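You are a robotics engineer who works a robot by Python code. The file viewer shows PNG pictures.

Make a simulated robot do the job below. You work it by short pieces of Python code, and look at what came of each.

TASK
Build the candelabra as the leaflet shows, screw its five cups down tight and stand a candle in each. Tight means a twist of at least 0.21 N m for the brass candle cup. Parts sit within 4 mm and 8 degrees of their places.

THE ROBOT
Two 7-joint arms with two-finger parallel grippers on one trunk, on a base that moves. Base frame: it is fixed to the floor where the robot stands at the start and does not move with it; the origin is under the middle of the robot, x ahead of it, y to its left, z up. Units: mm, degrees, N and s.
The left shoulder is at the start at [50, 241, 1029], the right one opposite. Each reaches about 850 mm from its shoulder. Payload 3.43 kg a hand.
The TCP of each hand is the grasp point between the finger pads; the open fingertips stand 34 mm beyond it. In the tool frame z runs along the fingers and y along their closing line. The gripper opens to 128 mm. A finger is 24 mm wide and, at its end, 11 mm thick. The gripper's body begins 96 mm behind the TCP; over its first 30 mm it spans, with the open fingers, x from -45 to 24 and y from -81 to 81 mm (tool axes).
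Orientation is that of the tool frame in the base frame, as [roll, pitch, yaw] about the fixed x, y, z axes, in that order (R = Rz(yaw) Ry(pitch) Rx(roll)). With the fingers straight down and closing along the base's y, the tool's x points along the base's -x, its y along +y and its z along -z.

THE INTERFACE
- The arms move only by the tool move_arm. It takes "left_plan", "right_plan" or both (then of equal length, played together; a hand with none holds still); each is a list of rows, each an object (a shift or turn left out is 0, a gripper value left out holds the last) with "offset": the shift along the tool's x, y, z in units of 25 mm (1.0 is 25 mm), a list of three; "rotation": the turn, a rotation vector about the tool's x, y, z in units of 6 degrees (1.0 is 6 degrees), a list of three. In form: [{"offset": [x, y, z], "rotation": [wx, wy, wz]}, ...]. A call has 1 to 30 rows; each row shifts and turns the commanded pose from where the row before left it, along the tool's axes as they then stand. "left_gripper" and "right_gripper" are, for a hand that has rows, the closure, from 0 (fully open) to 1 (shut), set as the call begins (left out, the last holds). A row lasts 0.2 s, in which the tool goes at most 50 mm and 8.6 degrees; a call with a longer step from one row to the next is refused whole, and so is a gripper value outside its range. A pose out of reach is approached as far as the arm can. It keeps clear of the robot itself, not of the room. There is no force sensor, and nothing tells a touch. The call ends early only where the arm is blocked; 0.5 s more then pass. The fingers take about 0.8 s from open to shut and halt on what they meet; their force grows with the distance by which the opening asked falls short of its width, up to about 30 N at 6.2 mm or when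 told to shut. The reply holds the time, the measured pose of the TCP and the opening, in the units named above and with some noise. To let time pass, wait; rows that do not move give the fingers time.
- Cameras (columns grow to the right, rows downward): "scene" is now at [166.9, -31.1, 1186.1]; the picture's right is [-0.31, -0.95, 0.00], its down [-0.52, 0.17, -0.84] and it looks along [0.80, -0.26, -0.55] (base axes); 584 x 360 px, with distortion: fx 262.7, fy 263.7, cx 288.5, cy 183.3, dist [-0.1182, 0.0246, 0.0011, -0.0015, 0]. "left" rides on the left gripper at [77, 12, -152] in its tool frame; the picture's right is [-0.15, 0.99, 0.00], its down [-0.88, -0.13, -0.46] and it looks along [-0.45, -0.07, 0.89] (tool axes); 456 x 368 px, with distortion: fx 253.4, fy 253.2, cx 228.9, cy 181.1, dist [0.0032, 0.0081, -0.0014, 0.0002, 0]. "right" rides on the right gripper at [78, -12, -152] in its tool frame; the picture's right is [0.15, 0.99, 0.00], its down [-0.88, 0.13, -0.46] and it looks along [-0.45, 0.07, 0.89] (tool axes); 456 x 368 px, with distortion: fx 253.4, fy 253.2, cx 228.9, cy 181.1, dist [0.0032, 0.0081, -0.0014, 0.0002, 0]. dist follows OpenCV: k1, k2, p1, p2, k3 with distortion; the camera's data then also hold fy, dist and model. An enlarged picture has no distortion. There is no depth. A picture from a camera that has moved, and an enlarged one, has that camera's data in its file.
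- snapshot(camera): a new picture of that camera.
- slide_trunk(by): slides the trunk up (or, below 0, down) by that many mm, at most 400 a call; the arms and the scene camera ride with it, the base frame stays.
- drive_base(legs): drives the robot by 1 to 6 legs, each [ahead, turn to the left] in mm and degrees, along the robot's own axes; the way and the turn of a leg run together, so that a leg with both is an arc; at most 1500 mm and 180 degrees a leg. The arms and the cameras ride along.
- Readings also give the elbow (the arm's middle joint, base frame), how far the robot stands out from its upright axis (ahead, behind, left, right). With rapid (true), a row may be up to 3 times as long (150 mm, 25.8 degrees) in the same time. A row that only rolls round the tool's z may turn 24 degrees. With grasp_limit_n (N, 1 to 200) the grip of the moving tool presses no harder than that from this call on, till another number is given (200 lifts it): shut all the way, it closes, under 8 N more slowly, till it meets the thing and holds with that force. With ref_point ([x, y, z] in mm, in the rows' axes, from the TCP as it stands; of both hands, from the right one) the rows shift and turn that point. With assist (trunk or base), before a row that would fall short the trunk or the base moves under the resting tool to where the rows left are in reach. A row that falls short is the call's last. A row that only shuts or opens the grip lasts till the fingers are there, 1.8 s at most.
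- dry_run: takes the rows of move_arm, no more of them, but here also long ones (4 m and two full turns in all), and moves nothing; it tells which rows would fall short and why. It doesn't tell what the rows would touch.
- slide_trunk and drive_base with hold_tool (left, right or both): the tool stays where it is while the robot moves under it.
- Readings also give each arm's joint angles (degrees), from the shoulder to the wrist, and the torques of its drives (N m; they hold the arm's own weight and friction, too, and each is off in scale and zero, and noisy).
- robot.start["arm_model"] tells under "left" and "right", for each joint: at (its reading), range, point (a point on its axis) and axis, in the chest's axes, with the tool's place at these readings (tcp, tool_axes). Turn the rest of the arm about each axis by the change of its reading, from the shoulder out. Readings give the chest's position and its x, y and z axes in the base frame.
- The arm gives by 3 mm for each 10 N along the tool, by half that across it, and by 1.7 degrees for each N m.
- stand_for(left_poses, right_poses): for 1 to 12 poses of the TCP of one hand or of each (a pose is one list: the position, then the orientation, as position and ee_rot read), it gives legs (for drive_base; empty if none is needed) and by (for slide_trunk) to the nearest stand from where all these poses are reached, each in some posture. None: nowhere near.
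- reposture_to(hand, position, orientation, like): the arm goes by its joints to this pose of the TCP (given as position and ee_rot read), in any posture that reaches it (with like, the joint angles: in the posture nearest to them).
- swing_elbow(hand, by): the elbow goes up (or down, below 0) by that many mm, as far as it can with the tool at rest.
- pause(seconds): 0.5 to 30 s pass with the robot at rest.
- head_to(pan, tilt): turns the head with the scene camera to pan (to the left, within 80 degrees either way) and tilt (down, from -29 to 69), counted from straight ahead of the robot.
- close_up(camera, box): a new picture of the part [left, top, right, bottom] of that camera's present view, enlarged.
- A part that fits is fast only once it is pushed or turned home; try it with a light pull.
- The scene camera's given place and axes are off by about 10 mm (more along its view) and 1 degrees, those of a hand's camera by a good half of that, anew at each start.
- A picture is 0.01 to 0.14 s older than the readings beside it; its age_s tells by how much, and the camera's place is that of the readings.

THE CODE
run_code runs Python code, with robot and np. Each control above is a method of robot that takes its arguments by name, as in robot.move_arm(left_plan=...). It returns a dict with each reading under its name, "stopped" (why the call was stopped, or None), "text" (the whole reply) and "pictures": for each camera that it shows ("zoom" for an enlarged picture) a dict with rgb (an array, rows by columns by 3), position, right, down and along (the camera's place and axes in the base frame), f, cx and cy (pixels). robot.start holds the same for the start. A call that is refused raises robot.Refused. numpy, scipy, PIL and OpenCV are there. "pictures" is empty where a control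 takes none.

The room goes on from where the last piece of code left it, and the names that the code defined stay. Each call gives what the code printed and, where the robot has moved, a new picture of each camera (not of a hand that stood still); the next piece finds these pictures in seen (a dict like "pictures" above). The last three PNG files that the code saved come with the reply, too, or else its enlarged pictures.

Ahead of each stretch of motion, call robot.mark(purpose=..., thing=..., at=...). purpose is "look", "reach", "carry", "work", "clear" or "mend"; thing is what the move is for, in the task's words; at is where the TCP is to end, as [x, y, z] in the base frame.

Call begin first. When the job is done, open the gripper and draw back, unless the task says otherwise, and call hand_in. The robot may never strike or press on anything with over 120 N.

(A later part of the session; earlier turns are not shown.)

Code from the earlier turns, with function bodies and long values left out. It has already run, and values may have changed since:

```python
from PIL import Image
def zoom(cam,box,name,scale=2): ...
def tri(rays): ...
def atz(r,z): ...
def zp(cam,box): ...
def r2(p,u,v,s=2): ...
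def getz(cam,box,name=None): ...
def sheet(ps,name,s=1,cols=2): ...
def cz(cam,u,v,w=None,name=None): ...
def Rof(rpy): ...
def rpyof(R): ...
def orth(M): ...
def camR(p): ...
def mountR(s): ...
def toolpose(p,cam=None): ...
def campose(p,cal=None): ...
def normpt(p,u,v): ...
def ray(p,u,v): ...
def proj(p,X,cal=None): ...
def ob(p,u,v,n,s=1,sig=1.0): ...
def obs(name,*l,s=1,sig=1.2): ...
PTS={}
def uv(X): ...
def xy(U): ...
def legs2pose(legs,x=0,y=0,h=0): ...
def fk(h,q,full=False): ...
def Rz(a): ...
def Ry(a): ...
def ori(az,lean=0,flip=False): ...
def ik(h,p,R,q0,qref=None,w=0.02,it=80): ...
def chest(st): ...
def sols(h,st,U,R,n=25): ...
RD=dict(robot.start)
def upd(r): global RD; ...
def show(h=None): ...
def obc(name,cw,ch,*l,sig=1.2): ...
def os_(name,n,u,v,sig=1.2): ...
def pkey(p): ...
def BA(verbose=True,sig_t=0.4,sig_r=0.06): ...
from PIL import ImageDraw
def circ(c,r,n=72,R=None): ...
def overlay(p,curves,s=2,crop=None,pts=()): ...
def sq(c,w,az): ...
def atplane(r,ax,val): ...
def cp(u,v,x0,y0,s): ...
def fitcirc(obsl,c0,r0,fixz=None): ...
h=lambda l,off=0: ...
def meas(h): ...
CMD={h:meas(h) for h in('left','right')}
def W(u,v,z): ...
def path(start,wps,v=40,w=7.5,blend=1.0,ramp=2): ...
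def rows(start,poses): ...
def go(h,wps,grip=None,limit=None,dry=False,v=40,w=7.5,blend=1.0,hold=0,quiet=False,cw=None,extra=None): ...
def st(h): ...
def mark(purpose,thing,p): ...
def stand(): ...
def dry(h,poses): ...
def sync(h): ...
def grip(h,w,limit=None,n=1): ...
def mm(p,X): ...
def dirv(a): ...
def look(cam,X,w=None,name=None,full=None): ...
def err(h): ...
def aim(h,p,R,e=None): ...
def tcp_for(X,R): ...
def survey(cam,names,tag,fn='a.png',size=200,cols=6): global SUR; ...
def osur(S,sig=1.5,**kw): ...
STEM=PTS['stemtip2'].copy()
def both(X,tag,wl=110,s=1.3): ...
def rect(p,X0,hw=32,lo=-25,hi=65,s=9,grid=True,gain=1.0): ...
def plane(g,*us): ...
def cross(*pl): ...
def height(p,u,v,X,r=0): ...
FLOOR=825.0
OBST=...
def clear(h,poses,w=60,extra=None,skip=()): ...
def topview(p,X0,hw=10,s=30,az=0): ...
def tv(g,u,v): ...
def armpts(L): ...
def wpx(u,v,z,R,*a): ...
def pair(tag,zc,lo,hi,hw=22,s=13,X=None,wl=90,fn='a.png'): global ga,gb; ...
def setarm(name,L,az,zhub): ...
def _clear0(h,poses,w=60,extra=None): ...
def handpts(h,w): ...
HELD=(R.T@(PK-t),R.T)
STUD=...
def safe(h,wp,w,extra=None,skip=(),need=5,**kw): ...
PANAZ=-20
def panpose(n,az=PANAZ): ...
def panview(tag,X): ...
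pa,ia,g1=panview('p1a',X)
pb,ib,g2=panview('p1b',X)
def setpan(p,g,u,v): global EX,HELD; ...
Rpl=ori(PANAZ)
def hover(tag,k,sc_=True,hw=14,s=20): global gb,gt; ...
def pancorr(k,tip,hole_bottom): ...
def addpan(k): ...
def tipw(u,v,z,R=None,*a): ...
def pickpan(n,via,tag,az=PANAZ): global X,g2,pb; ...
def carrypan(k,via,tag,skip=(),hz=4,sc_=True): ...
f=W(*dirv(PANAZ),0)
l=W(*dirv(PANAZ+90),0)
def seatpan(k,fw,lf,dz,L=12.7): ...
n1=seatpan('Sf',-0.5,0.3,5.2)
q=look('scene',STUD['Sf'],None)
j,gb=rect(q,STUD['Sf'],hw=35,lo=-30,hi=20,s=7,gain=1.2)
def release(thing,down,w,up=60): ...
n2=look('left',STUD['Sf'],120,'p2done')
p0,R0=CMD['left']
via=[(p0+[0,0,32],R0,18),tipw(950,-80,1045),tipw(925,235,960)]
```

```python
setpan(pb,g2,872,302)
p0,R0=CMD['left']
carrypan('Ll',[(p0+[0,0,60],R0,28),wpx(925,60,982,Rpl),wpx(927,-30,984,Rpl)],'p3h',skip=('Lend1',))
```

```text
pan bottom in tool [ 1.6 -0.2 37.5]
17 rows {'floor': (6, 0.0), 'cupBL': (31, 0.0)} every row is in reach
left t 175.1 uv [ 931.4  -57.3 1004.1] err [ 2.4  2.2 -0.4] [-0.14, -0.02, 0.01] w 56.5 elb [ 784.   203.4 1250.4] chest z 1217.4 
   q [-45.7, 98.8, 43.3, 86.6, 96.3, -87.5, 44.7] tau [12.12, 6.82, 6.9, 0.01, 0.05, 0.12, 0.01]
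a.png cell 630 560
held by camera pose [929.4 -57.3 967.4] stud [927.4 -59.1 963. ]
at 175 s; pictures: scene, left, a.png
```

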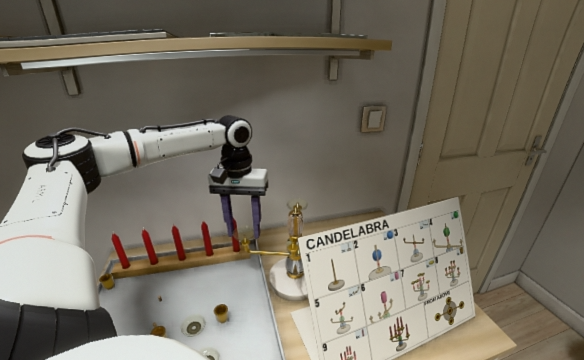

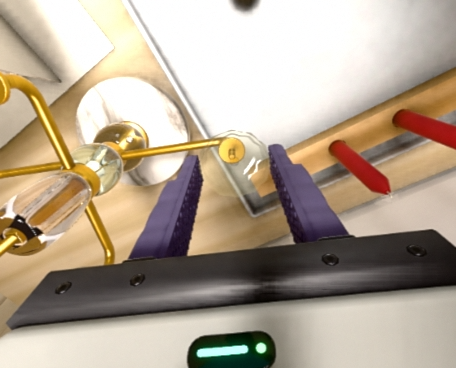

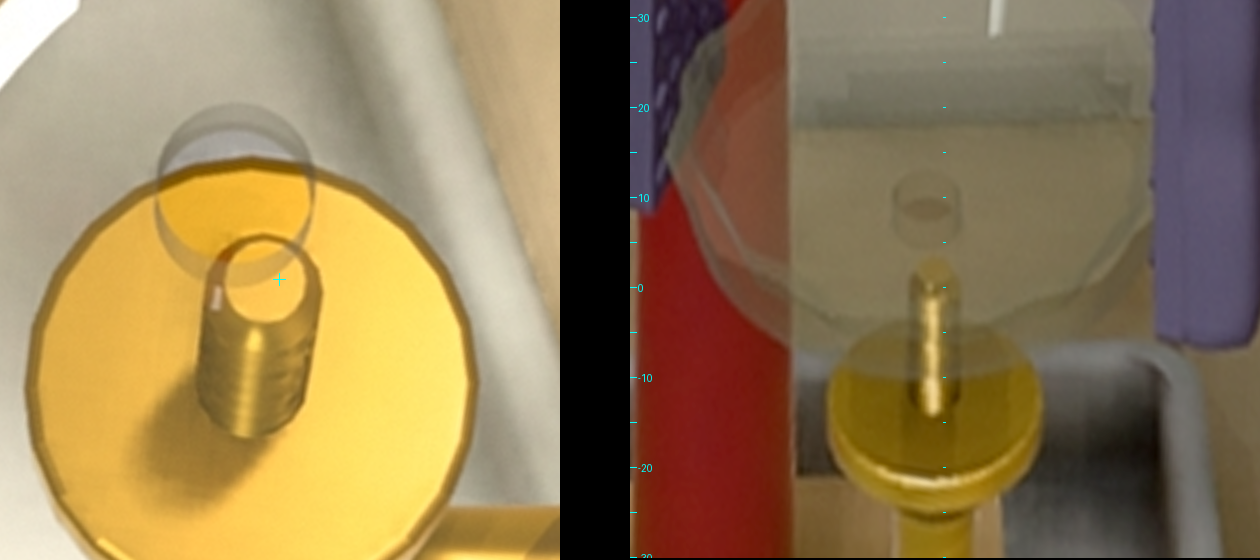

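```python
def rv(g,u,v):
    x=((u)+.5)/g['s']-g['hw']; return g['X0']+x*g['e']+np.array([0,0,g['hi']-(v+.5)/g['s']])
def ray_to(o,X): d=X-o; return o,d/np.linalg.norm(d)
def offs(tipH,holeH,tipS,holeS,x0=630):
    oh=campose(gt['p'])[0]; os__=gb['o']
    T,e1=tri([ray_to(oh,tv(gt,*tipH)),ray_to(os__,rv(gb,tipS[0]-x0,tipS[1]))]); Hh,e2=tri([ray_to(oh,tv(gt,*holeH)),ray_to(os__,rv(gb,holeS[0]-x0,holeS[1]))])
    d=T-Hh; print('tip',uv(T),e1,e2,'fw %.2f lf %.2f dz %.2f'%(d@f,d@l,-d[2])); return T,d
T,d=offs((265,283),(233,207),(934,272),(927,223)); STUD['Ll']=T
n1=seatpan('Ll',d@f,d@l,-d[2],13.7); q=look('scene',STUD['Ll'],None); j,gb=rect(q,STUD['Ll'],hw=35,lo=-35,hi=20,s=7,gain=1.2); sheet([n1,j],'a.png',1.2)
```

```text
tip [926.6 -57.9 965.3] [0.0, 0.0] [0.0, 0.0] fw -2.48 lf -1.67 dz 3.23
left t 176.9 uv [927.2 -59.4 988.3] err [1.1 0.8 0.5] [0.19, -0.26, -0.09] w 56.5 elb [ 784.   202.3 1251.1] chest z 1217.3 
   q [-47.2, 98.9, 42.0, 87.6, 96.1, -84.9, 45.5] tau [12.15, 5.85, 6.8, -0.4, 0.24, 0.21, -0.07]
a.png cell 588 462
at 177 s; pictures: scene, left, a.png
```

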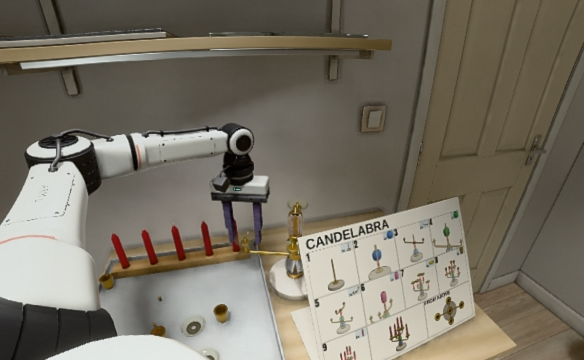

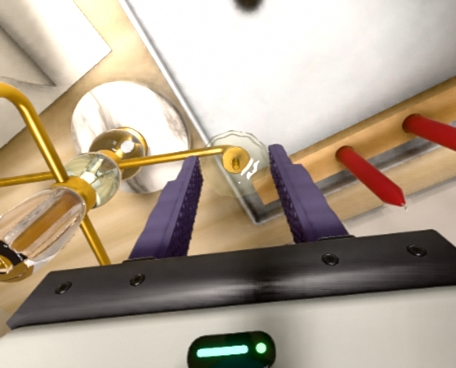

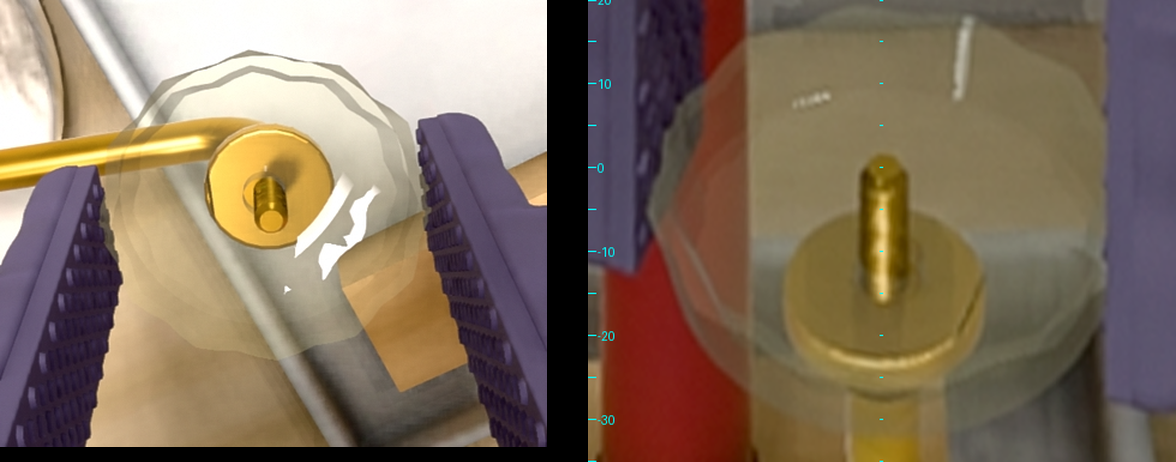

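```python
release('drip pan',0,69); addpan('Ll')
n2=look('left',STUD['Ll'],120,'p3done'); sheet([n2],'b.png',1,1)
p0,R0=CMD['left']
via=[(p0+[0,0,30],R0,18),tipw(820,65,950)]
pickpan('panM',via,'p4')
```

```text
left t 177.7 uv [927.1 -58.9 988.3] err [1.  1.3 0.5] [0.02, -0.14, 0.01] w 69.2 elb [ 784.   202.3 1251.1] chest z 1217.4 
   q [-47.2, 98.9, 42.0, 87.6, 96.1, -84.8, 45.5] tau [12.4, 6.71, 6.89, -0.43, 0.12, 0.12, -0.04]
b.png cell 456 373
15 rows {'floor': (3, 14.0), 'cupR': (4, 14.0), 'panLl': (4, 0.0), 'cupM': (15, 11.5), 'Lend1': (19, 2.5)} every row is in reach
left t 181.0 uv [797.2  89.8 860.7] err [ 1.1  0.8 -1.3] [0.08, -0.06, -0.09] w 72.1 elb [ 639.8  346.1 1083.3] chest z 1219.4 
   q [-49.5, 48.9, 46.0, 121.8, 62.7, -94.4, 41.7] tau [1.77, 4.46, 5.34, 2.93, 0.04, 0.14, -0.03]
left t 182.8 uv [797.3  89.8 860.6] err [ 1.2  0.7 -1.4] [0.16, -0.12, 0.11] w 55.2 elb [ 639.8  346.1 1083.3] chest z 1219.4 
   q [-49.5, 48.9, 46.0, 121.8, 62.7, -94.4, 41.7] tau [1.43, 4.85, 5.36, 2.94, 0.11, 0.14, -0.03]
a.png cell 588 588
at 183 s; pictures: scene, left, b.png, a.png
```

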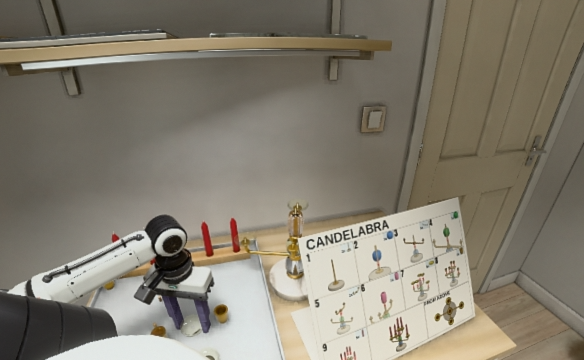

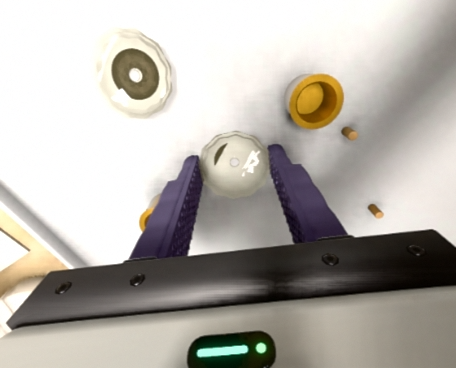

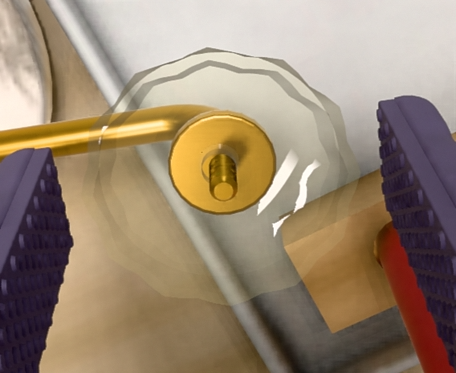

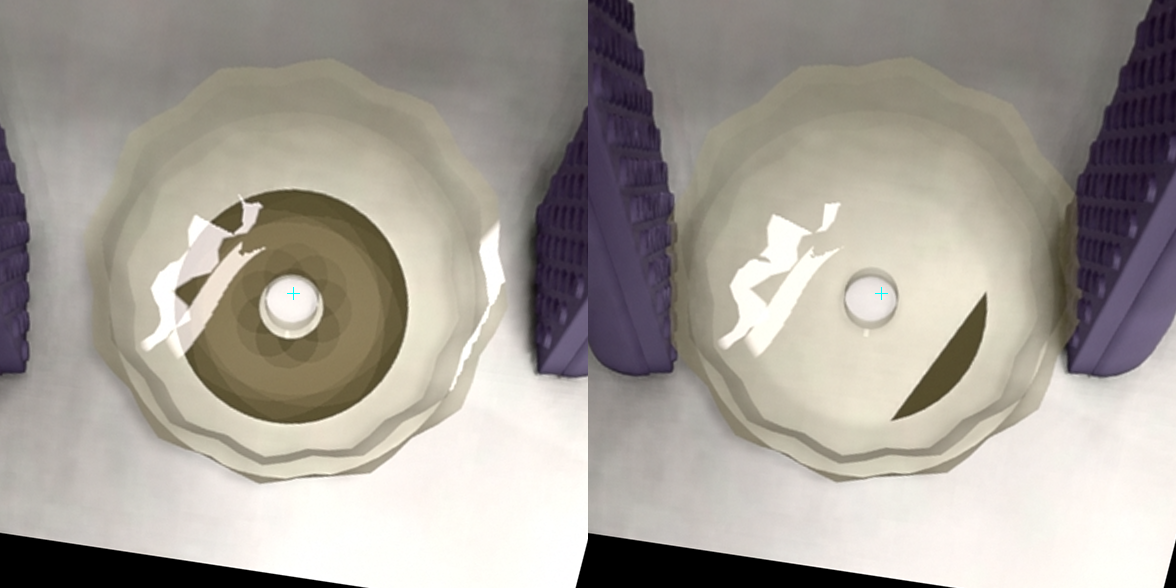

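```python
setpan(pb,g2,870,305)
STUD['Sn']=W(806.4,-152,1025)
p0,R0=CMD['left']
carrypan('Sn',[(p0+[0,0,70],R0,28),wpx(815,-30,1035,Rpl),wpx(812,-120,1046,Rpl)],'p4h',skip=('Send1',))
```

```text
pan bottom in tool [ 1.4 -0.  35.4]
17 rows {'floor': (7, 0.0), 'cupR': (10, 0.0), 'cupM': (18, 0.0), 'leaflet': (24, 13.0), 'pink': (34, 14.0)} every row is in reach
left t 186.4 uv [ 808.6 -151.  1064.1] err [ 0.8  1.5 -0.3] [0.16, -0.12, 0.11] w 55.2 elb [ 784.5  150.2 1296.5] chest z 1217.6 
   q [-47.7, 112.0, 52.2, 100.7, 104.7, -89.7, 69.6] tau [13.94, 4.71, 6.57, -1.08, 0.08, 0.23, -0.03]
a.png cell 630 560
held by camera pose [ 808.2 -150.3 1027.6] stud [ 806.4 -152.  1025. ]
at 186 s; pictures: scene, left, a.png
```

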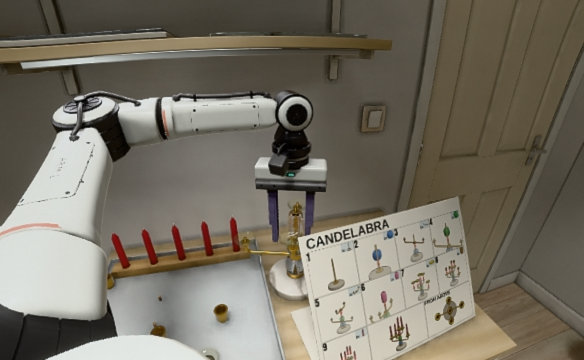

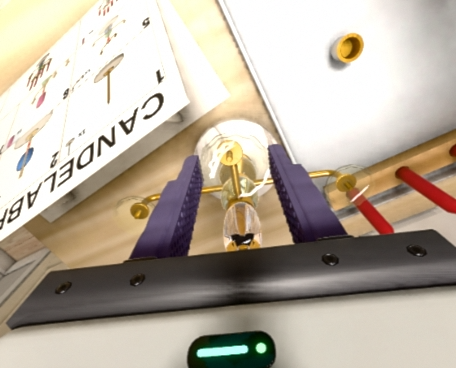

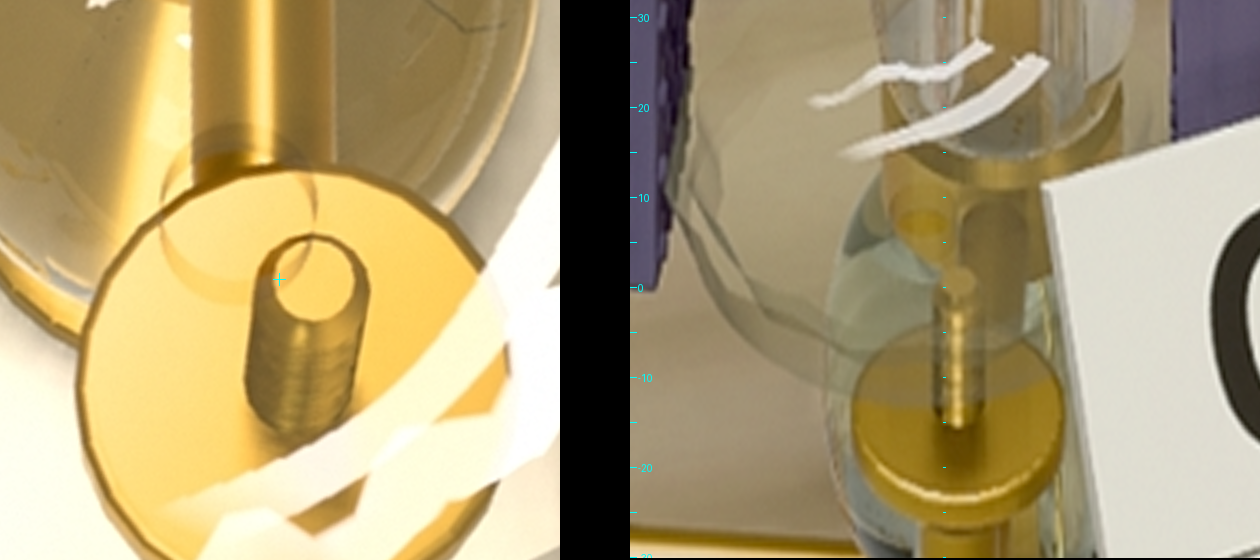

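```python
T,d=offs((315,280),(236,226),(958,282),(924,235)); STUD['Sn']=T
def seatpan(k,fw,lf,dz,L=13.7):
    p0,R0=CMD['left']; d=(f*fw+l*lf)*0.9
    go('left',[(p0+d-[0,0,max(dz-2,0.5)],R0,2.5),(p0+d-[0,0,dz+2],R0,2.5),(p0+d-[0,0,dz+L-0.2],R0)],v=4.5)
    return look('left',STUD[k],120)
n1=seatpan('Sn',d@f,d@l,-d[2]); q=look('scene',STUD['Sn'],None); j,gb=rect(q,STUD['Sn'],hw=35,lo=-35,hi=20,s=7,gain=1.2); sheet([n1,j],'a.png',1.2)
```

```text
tip [ 805.4 -153.4 1026.1] [0.1, 0.1] [0.0, 0.0] fw -1.05 lf -3.99 dz 4.07
left t 188.2 uv [ 806.4 -155.6 1046.6] err [ 0.8 -0.1 -0.2] [0.08, -0.06, 0.01] w 55.2 elb [ 788.4  143.6 1302.2] chest z 1218.1 
   q [-47.5, 113.2, 48.6, 101.4, 104.8, -85.8, 70.2] tau [14.49, 4.25, 6.44, -0.76, 0.09, 0.07, -0.02]
a.png cell 588 462
at 188 s; pictures: scene, left, a.png
```

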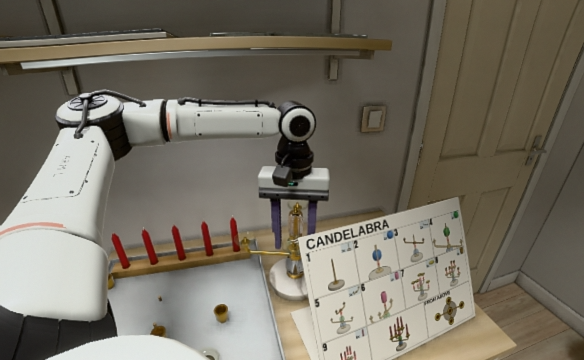

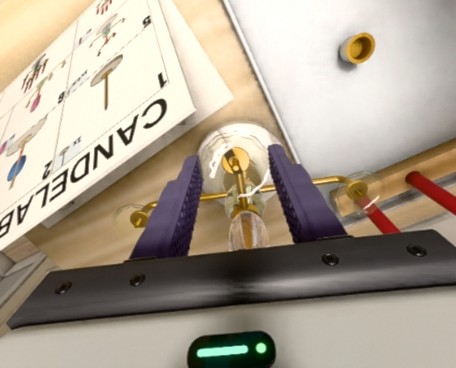

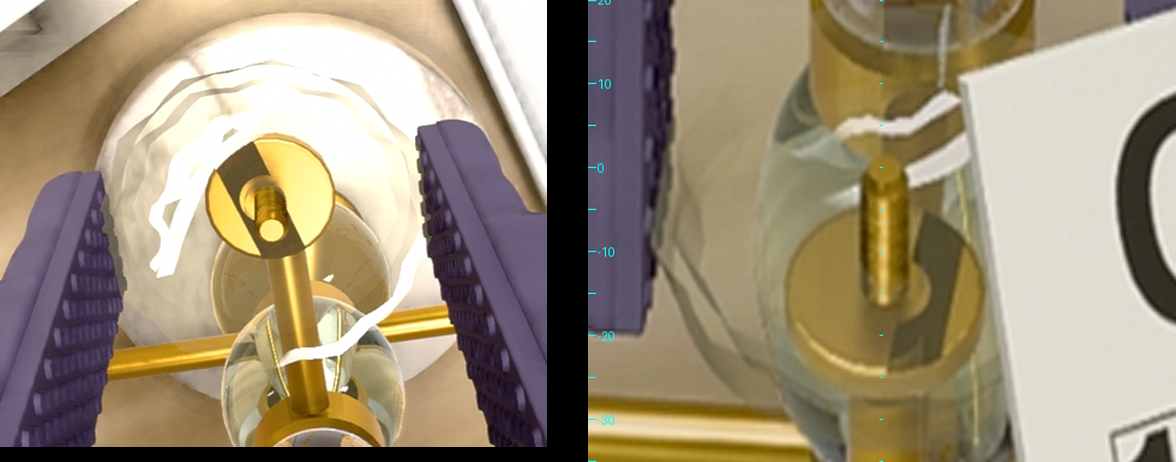

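```python
release('drip pan',0,68); addpan('Sn')
n2=look('left',STUD['Sn'],120,'p4done'); sheet([n2],'b.png',1,1)
p0,R0=CMD['left']
via=[(p0+[0,0,32],R0,18),tipw(805,-30,1035),tipw(715,55,930)]
pickpan('panF',via,'p5')
```

```text
left t 189.0 uv [ 805.6 -153.6 1046. ] err [-0.   2.  -0.8] [0.08, -0.06, 0.01] w 68.2 elb [ 785.1  144.5 1299.3] chest z 1218.1 
   q [-47.5, 113.0, 48.5, 101.6, 104.7, -85.8, 70.2] tau [15.1, 4.38, 6.63, -0.95, 0.12, 0.09, -0.03]
b.png cell 456 373
18 rows {'floor': (3, 17.0), 'panSn': (5, 0.5), 'Send1': (14, 2.5), 'leaflet': (18, 0.0)} every row is in reach
left t 193.0 uv [704.6  61.1 862.3] err [-0.3  1.9  0.3] [0.11, -0.2, -0.09] w 72.1 elb [ 632.7  350.9 1083.2] chest z 1218.1 
   q [-51.5, 47.6, 37.3, 139.1, 57.4, -95.4, 58.9] tau [1.09, 4.14, 3.75, 3.41, 0.02, 0.24, -0.01]
left t 194.5 uv [704.6  61.  862.3] err [-0.3  1.8  0.3] [0.08, -0.06, -0.09] w 56.4 elb [ 632.7  350.9 1083.2] chest z 1218.1 
   q [-51.5, 47.7, 37.3, 139.1, 57.4, -95.3, 58.9] tau [0.97, 3.7, 3.97, 3.45, 0.09, 0.15, -0.04]
a.png cell 588 588
at 195 s; pictures: scene, left, b.png, a.png
```

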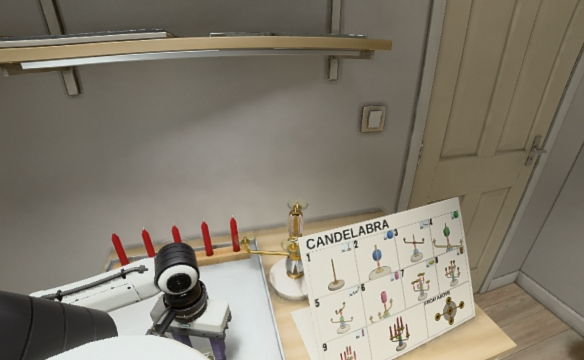

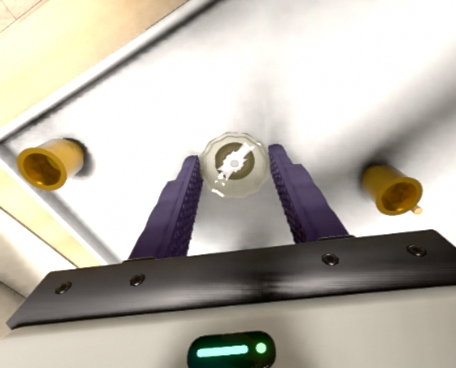

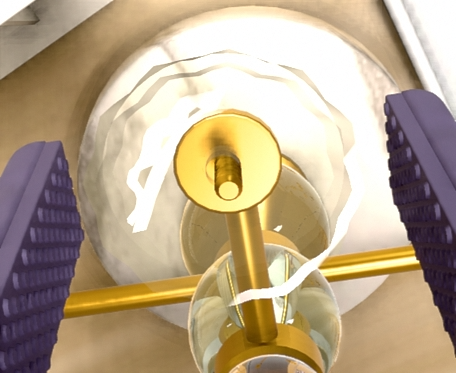

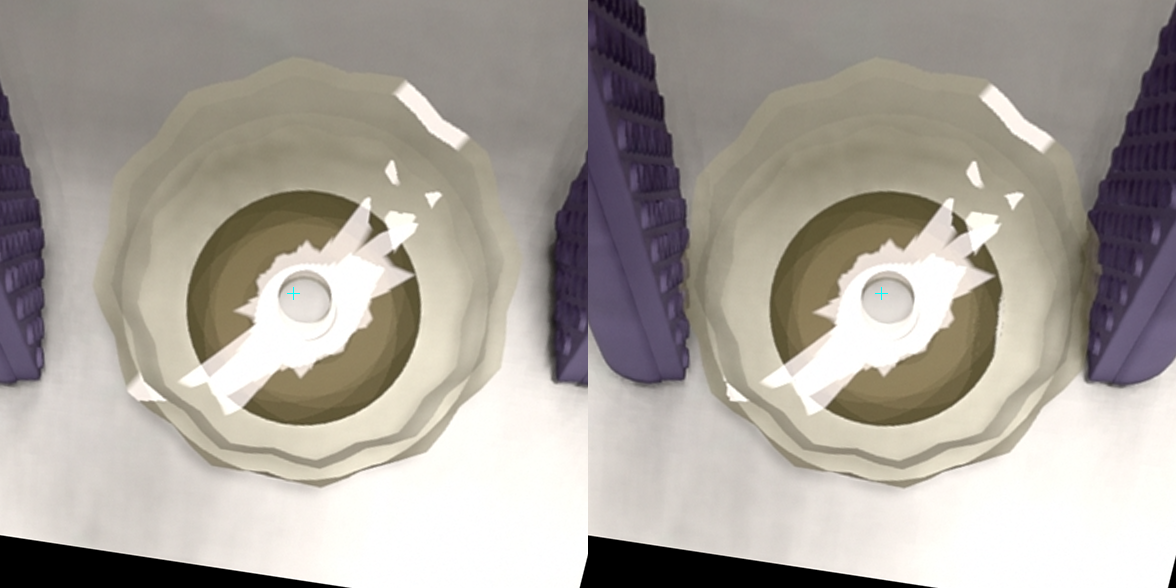

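```python
setpan(pb,g2,887,308)
STUD['C']=W(882.3,-180.8,1062); s=uv(STUD['C'])
p0,R0=CMD['left']
wp=[(p0+W(12,0,70),R0,28),wpx(850,-50,1060,Rpl),wpx(s[0]-6,s[1]+45,1072,Rpl),wpx(s[0],s[1],1072,Rpl,16),wpx(s[0],s[1],1066,Rpl,4)]
safe('left',wp,56,EX,v=36,need=4)
mark('carry','drip pan',wpx(s[0],s[1],1048,Rpl)[0])
go('left',wp,v=36); hover('p5h','C')
```

```text
pan bottom in tool [ 0.3 -0.1 36.8]
19 rows {'floor': (5, 0.0), 'stem': (8, 14.5), 'shelf': (10, 13.5), 'pink': (18, 18.0)} every row is in reach
left t 198.5 uv [ 884.4 -177.7 1102.8] err [ 1.8  3.1 -0. ] [0.08, -0.06, -0.09] w 56.4 elb [ 783.2  106.1 1320.1] chest z 1217.8 
   q [-50.8, 121.4, 53.1, 76.7, 109.1, -92.6, 54.0] tau [16.59, 4.5, 6.14, -1.1, 0.04, 0.19, 0.0]
a.png cell 630 560
held by camera pose [ 883.3 -179.1 1066.6] stud [ 882.3 -180.8 1062. ]
at 199 s; pictures: scene, left, a.png
```

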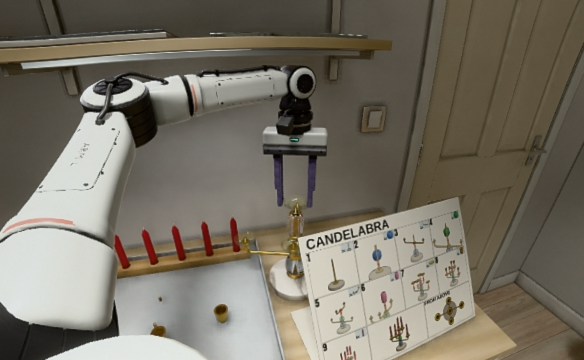

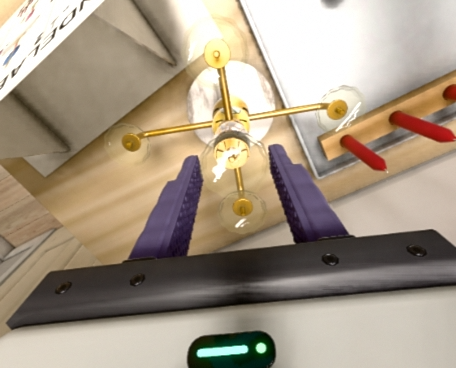

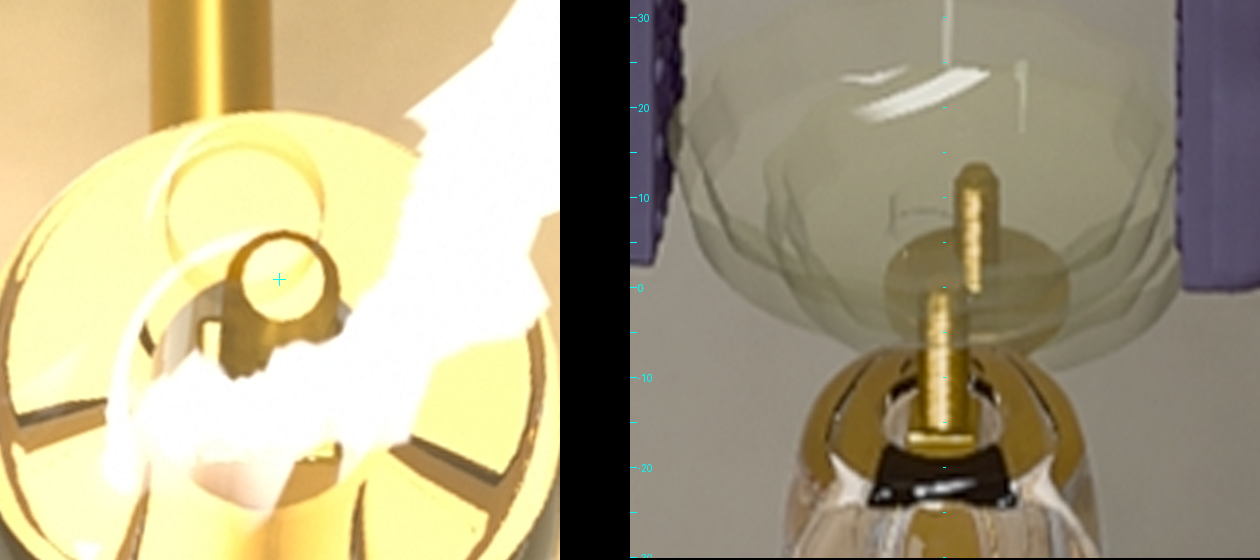

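```python
T,d=offs((284,278),(243,224),(943,284),(924,231)); STUD['C']=T
n1=seatpan('C',d@f,d@l,-d[2],14.2); q=look('scene',STUD['C'],None); j,gb=rect(q,STUD['C'],hw=35,lo=-35,hi=20,s=7,gain=1.2); sheet([n1,j],'a.png',1.2)
```

```text
tip [ 882.1 -180.8 1062.5] [0.2, 0.2] [0.1, 0.1] fw -0.44 lf -2.21 dz 5.51
left t 200.3 uv [ 884.  -181.2 1083.9] err [2.4 1.3 0.6] [0.02, -0.14, -0.09] w 56.4 elb [ 784.4  102.4 1321.2] chest z 1219.5 
   q [-51.2, 121.5, 49.9, 78.0, 109.7, -88.7, 54.3] tau [13.8, 4.27, 4.71, -0.67, 0.15, 0.35, -0.01]
a.png cell 588 462
at 200 s; pictures: scene, left, a.png
```

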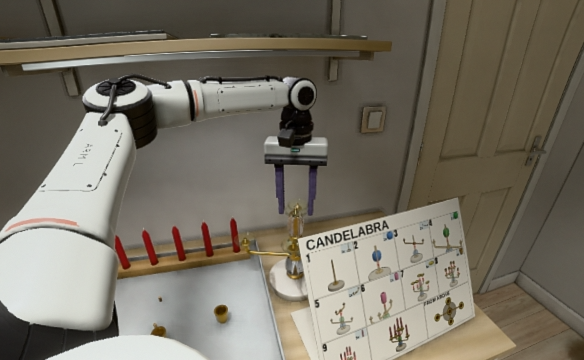

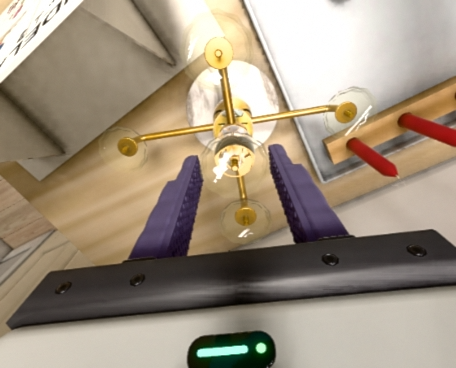

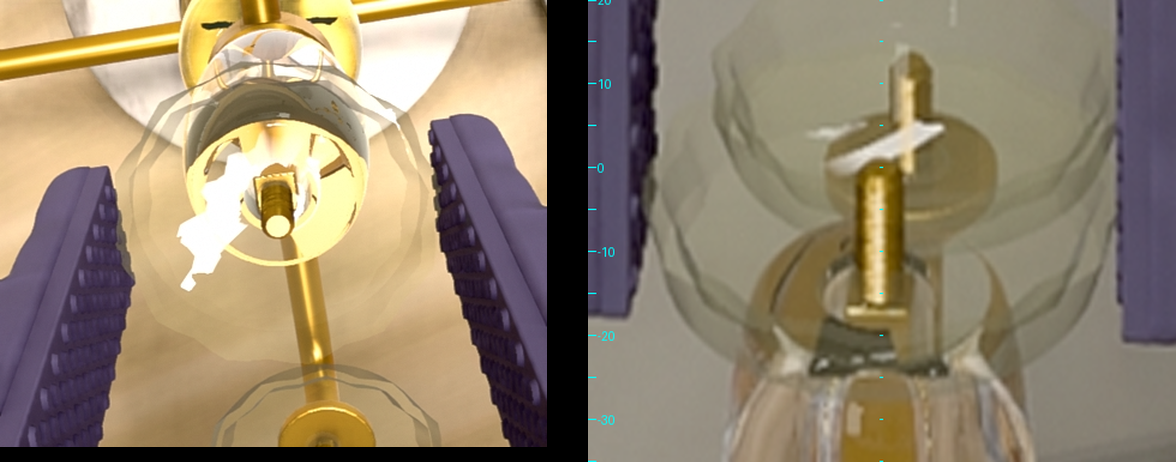

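```python
release('drip pan',0,68); addpan('C')
n2=look('left',STUD['C'],120,'p5done')
CUPH=36.3
def cuppose(n,az): return np.r_[PTS[n][:2],FLOOR+13+34],ori(az)
pg,Rg=cuppose('cupR',90); p0,R0=CMD['left']
wp=[(p0+[0,0,23],R0,14),tipw(865,-100,1070,ori(-8)),tipw(815,10,975,ori(70)),(pg+[0,0,45],Rg),(pg,Rg,11)]
safe('left',wp,68,v=38,need=4,skip=('cupR',))
sheet([n2,look('scene',STEM+[0,0,-70],130)],'b.png',1.3)
```

```text
left t 201.1 uv [ 882.7 -180.  1081.1] err [ 1.2  2.5 -2.2] [-0.03, -0.22, 0.01] w 68.3 elb [ 786.5  102.  1319. ] chest z 1219.4 
   q [-51.3, 121.4, 49.8, 78.3, 109.6, -88.5, 54.5] tau [17.05, 3.95, 6.27, -1.37, 0.13, 0.16, -0.02]
24 rows {'panC': (1, 1.5), 'stem': (7, 3.5), 'floor': (13, 23.0), 'pink': (14, 0.0), 'shelf': (15, 3.0)} every row is in reach
Traceback (most recent call last):
  File "code97", line 8, in <module>
    safe('left',wp,68,v=38,need=4,skip=('cupR',))
    ~~~~^^^^^^^^^^^^^^^^^^^^^^^^^^^^^^^^^^^^^^^^^
  File "code79", line 6, in safe
    assert not bad and t=='every row is in reach',bad
           ^^^^^^^^^^^^^^^^^^^^^^^^^^^^^^^^^^^^^^
AssertionError: {'panC': (1, 1.5)}
at 201 s; pictures: scene, left, 588_zoom.png
```

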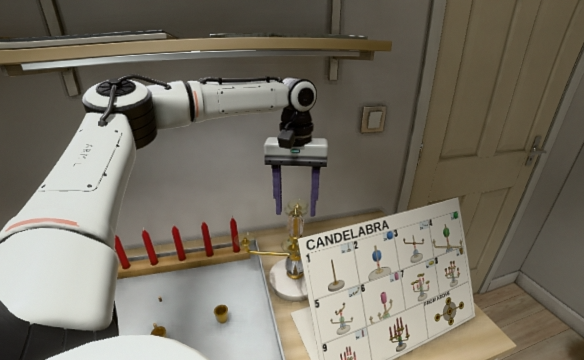

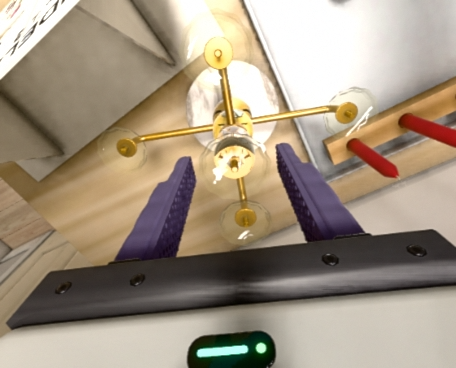

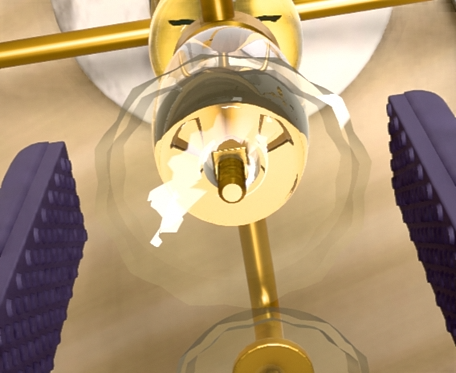

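```python
wp=[(p0+[0,0,14],R0,12),(p0+[0,0,25],R0,7),tipw(865,-100,1073,ori(-8)),tipw(815,10,975,ori(70)),(pg+[0,0,45],Rg),(pg,Rg,11)]
safe('left',wp,68,v=38,need=4,skip=('cupR',))
mark('reach','candle cup',pg)
go('left',wp,v=38)
def cupview(tag,n,az):
    X=np.r_[PTS[n][:2],FLOOR+CUPH]; p=look('left',X,90,tag); i,g=topview(p,X,hw=24,s=11,az=az); return p,i,g
pa,ia,g1=cupview('c1a','cupR',90)
grip('left',0,limit=8)
pb,ib,g2=cupview('c1b','cupR',90); sheet([ia,ib],'a.png')
q=look('scene',PTS['cupR'],None); j,gb=rect(q,np.r_[PTS['cupR'][:2],FLOOR],hw=35,lo=-25,hi=65,s=7,gain=1.2); sheet([j],'b.png',1,1)
```

```text
25 rows {'panC': (3, 1.5), 'stem': (10, 4.5), 'shelf': (12, 4.0), 'floor': (13, 24.0), 'pink': (14, 0.0)} every row is in reach
Traceback (most recent call last):
  File "code98", line 3, in <module>
    safe('left',wp,68,v=38,need=4,skip=('cupR',))
    ~~~~^^^^^^^^^^^^^^^^^^^^^^^^^^^^^^^^^^^^^^^^^
  File "code79", line 6, in safe
    assert not bad and t=='every row is in reach',bad
           ^^^^^^^^^^^^^^^^^^^^^^^^^^^^^^^^^^^^^^
AssertionError: {'panC': (3, 1.5)}
at 201 s; pictures: scene
```

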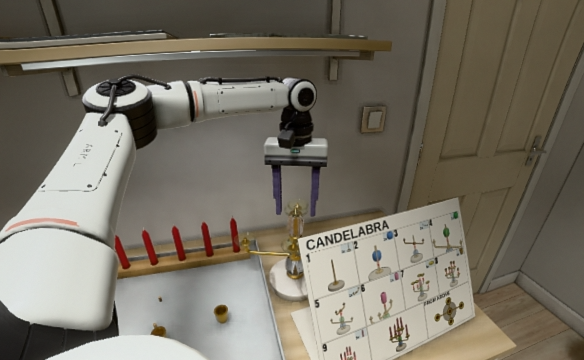

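```python
mark('reach','candle cup',pg)
go('left',wp,v=38)
def cupview(tag,n,az):
    X=np.r_[PTS[n][:2],FLOOR+CUPH]; p=look('left',X,90,tag); i,g=topview(p,X,hw=24,s=11,az=az); return p,i,g
pa,ia,g1=cupview('c1a','cupR',90)
grip('left',0,limit=8)
pb,ib,g2=cupview('c1b','cupR',90); sheet([ia,ib],'a.png')
q=look('scene',PTS['cupR'],None); j,gb=rect(q,np.r_[PTS['cupR'][:2],FLOOR],hw=35,lo=-25,hi=65,s=7,gain=1.2); sheet([j],'b.png',1,1)
```

```text
left t 206.5 uv [803.1  21.4 870.9] err [-0.1  0.4 -1.1] [0.25, 0.14, -0.09] w 68.3 elb [ 707.4  306.8 1109.2] chest z 1217.1 
   q [-40.7, 63.6, 33.6, 118.8, 68.0, -91.1, 164.3] tau [5.78, 6.58, 5.67, 2.33, 0.05, 0.2, -0.03]
left t 209.7 uv [803.1  21.3 870.9] err [-0.1  0.3 -1.1] [0.12, 0.07, -0.09] w 30.5 elb [ 707.4  306.8 1109.2] chest z 1217.1 
   q [-40.7, 63.6, 33.6, 118.8, 68.0, -91.1, 164.3] tau [5.11, 5.98, 5.86, 2.62, 0.08, 0.2, -0.04]
a.png cell 528 528
b.png cell 490 630
at 210 s; pictures: scene, left, a.png, b.png
```

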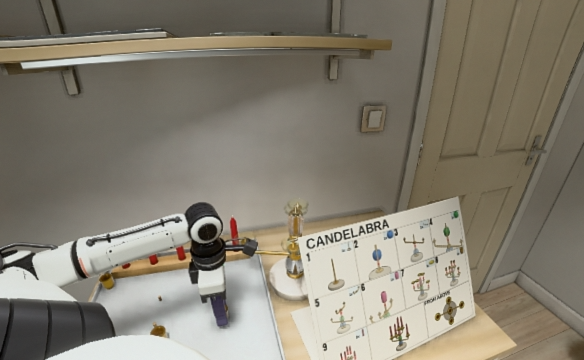

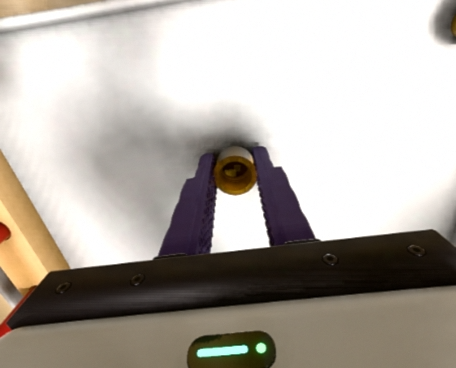

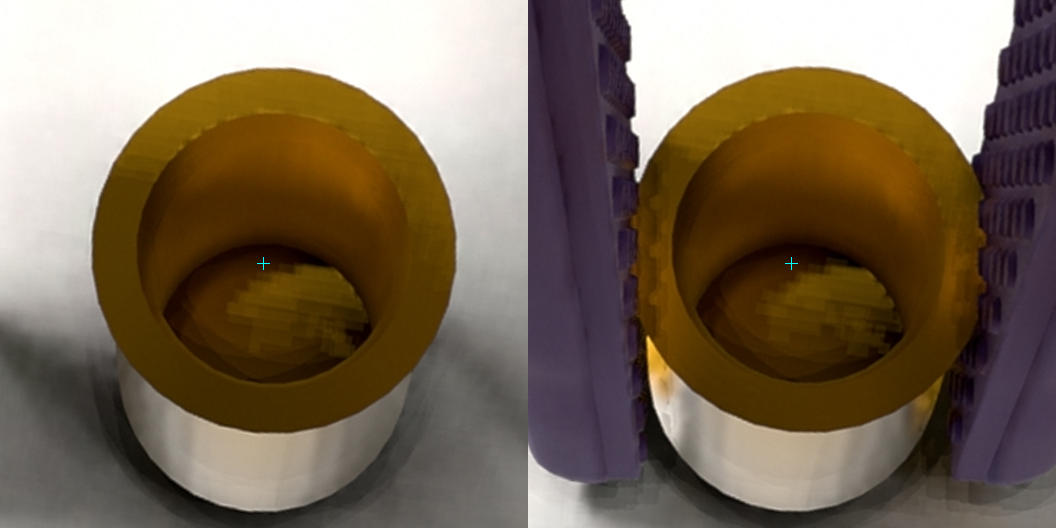

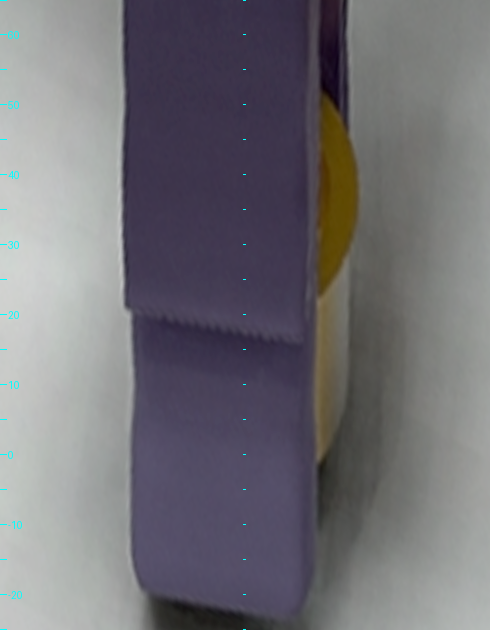

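```python
def setcup(p,g,u,v):
    global HELD,EX
    Xb=tv(g,u,v)-[0,0,CUPH]; tc,Rc=toolpose(p); HELD=(Rc.T@(Xb-tc),Rc.T); print('cup bottom in tool',HELD[0])
    EX=HELD[0]+np.r_[circ([0,0,0],10,12),circ([0,0,9],15,16)]@Rc
setcup(pb,g2,809,250); del OBST['cupR']
def cuphover(tag,k,az,sc_=True):
    global gt,gb
    X=STUD[k]; p=look('left',X+[0,0,5],85,tag+'_l'); seat=X-[0,0,14]
    i,gt=topview(p,seat,hw=20,s=14,az=az); gt['p']=p
    t,R=toolpose(p); cb=t+R@HELD[0]; o=campose(p)[0]
    I=Image.fromarray(i); D=ImageDraw.Draw(I); c=gt['hw']*gt['s']-.5; r=11.5*gt['s']
    for a in np.arange(0,360,6): D.point([(c+r*np.cos(np.radians(a)),c+r*np.sin(np.radians(a)))],fill='#00ffff')
    L=[np.array(I)]
    if sc_:
        q=look('scene',X+[0,0,10],None,tag+'_s'); j,gb=rect(q,X,hw=24,lo=-27,hi=55,s=10,gain=1.2); L.append(j)
    sheet(L,'a.png'); print('cup bottom by camera pose',uv(cb),'stud',uv(X))
Rpl=ori(90); s=uv(STUD['Ll']); p0,R0=CMD['left']
wp=[(p0+[0,0,90],R0,30),wpx(s[0]-45,s[1]+28,988,Rpl),wpx(s[0],s[1],s[2]+18,Rpl,18),wpx(s[0],s[1],s[2]+4,Rpl,5)]
safe('left',wp,31,EX,v=36,need=2,skip=('Lend1',))
mark('carry','candle cup',wpx(s[0],s[1],s[2]-11,Rpl)[0])
go('left',wp,v=36); cuphover('c1h','Ll',90)
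```

```text
cup bottom in tool [-0.8 -0.2 47.5]
15 rows {'floor': (5, 0.0), 'panLl': (5, 14.0)} every row is in reach
left t 212.8 uv [ 926.6  -58.3 1015.7] err [ 0.1  0.4 -1.1] [-0.03, -0.1, -0.29] w 30.4 elb [ 782.3  205.7 1262.2] chest z 1217.1 
   q [-36.9, 100.5, 34.6, 87.1, 98.4, -87.7, 155.0] tau [12.72, 7.8, 7.08, -0.46, 0.03, 0.17, -0.05]
a.png cell 560 820
cup bottom by camera pose [928.7 -58.4 969.9] stud [926.6 -57.9 965.3]
at 213 s; pictures: scene, left, a.png
```

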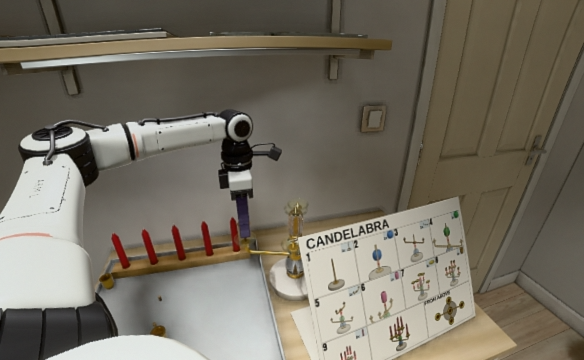

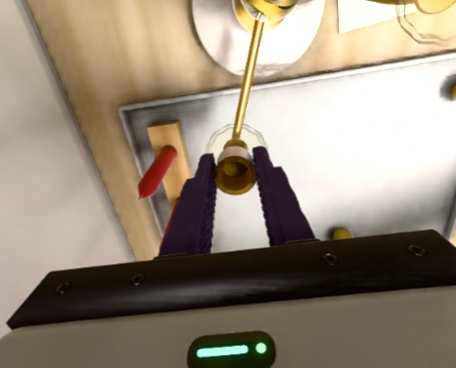

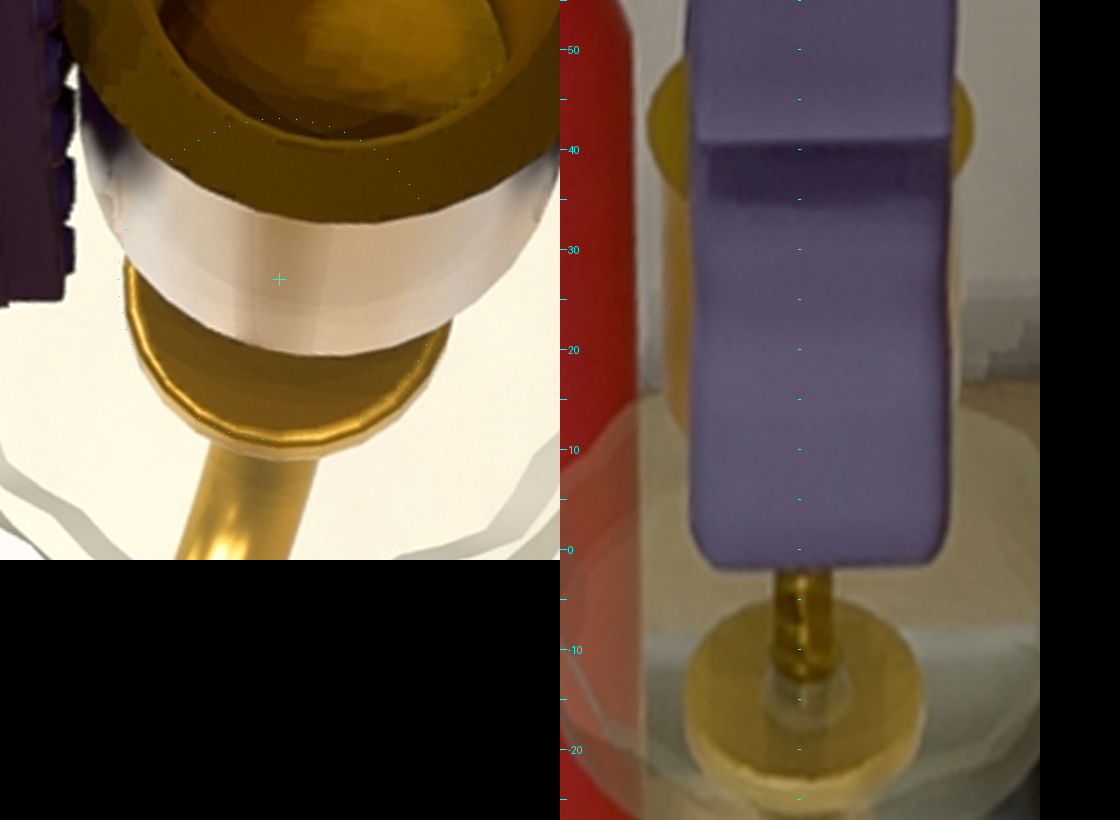

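```python
p0,R0=CMD['left']; d=W(-1.3,0.65,0)
go('left',[(p0+d-[0,0,2.5],R0),(p0+d-[0,0,7.3],R0)],v=2)
cuphover('c1i','Ll',90)
```

```text
left t 214.4 uv [ 927.9  -57.4 1009.2] err [ 2.7  0.7 -0.3] [-0.03, -0.1, -0.29] w 30.4 elb [ 780.2  203.5 1257.9] chest z 1217.1 
   q [-37.4, 100.1, 34.1, 87.4, 98.1, -86.7, 155.0] tau [11.97, 8.01, 6.83, -0.72, 0.06, 0.2, -0.08]
a.png cell 560 820
cup bottom by camera pose [928.6 -56.5 960.7] stud [926.6 -57.9 965.3]
at 214 s; pictures: scene, left, a.png
```

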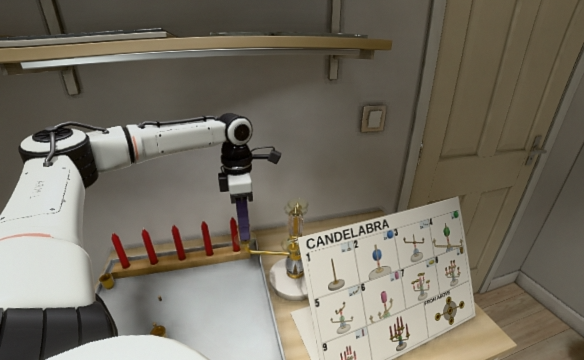

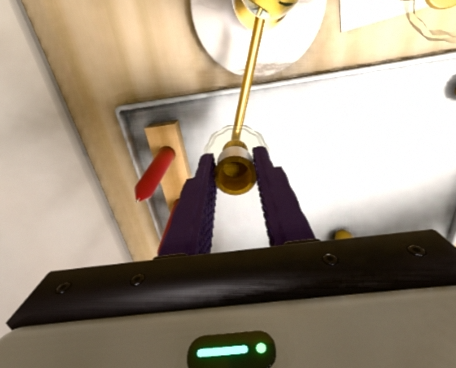

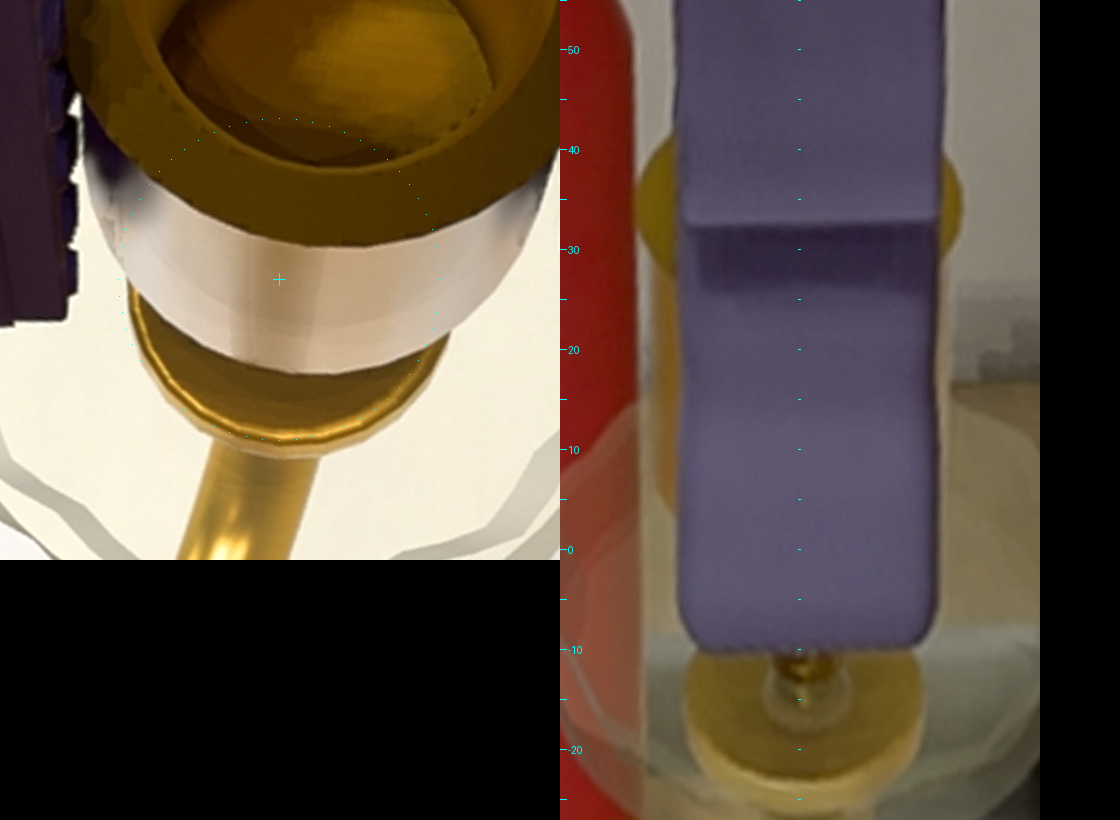

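```python
def wrench(tau0,h='left'):
    q=RD[h+'_joint angles']; t,R,pts,axs=fk(h,q,True); Rc=np.array(RD['chest axes']).T if False else Rz(RD['robot x, y, heading'][2])
    J=np.c_[np.cross(axs,(t+R@[0,0,30]-pts))/1000]; sg=np.array([.45,.45,.35,.35,.08,.08,.03]); d=np.array(RD[h+'_joint torques'])-tau0
    F=np.linalg.lstsq((J/sg[:,None])[:6],(d/sg)[:6],rcond=None)[0]; return uv(-(Rc@F)),round(float(d[6]),2)
tau0=np.array([12.4,7.9,7.0,-0.55,0.045,0.18,-0.05])
def cupz(k,tag=None):
    X=STUD[k]; q=look('scene',X+[0,0,10],None,tag); return rect(q,X,hw=24,lo=-27,hi=55,s=7,gain=1.2)[0]
p0,R0=CMD['left']
go('left',[(p0-[0,0,3],R0)],v=1.5); print(wrench(tau0))
cuphover('c1j','Ll',90)
```

```text
left t 215.3 uv [ 927.8  -56.3 1006.2] err [ 2.6  1.8 -0.3] [-0.03, -0.1, -0.29] w 30.9 elb [ 780.2  203.5 1257.9] chest z 1217.1 
   q [-37.6, 100.0, 33.9, 87.5, 97.9, -86.4, 154.9] tau [13.07, 7.47, 6.94, -0.26, -0.07, -0.02, -0.01]
(array([ 0. , -0.8, -0.8]), 0.04)
a.png cell 560 820
cup bottom by camera pose [929.2 -56.6 958.6] stud [926.6 -57.9 965.3]
at 215 s; pictures: scene, a.png
```

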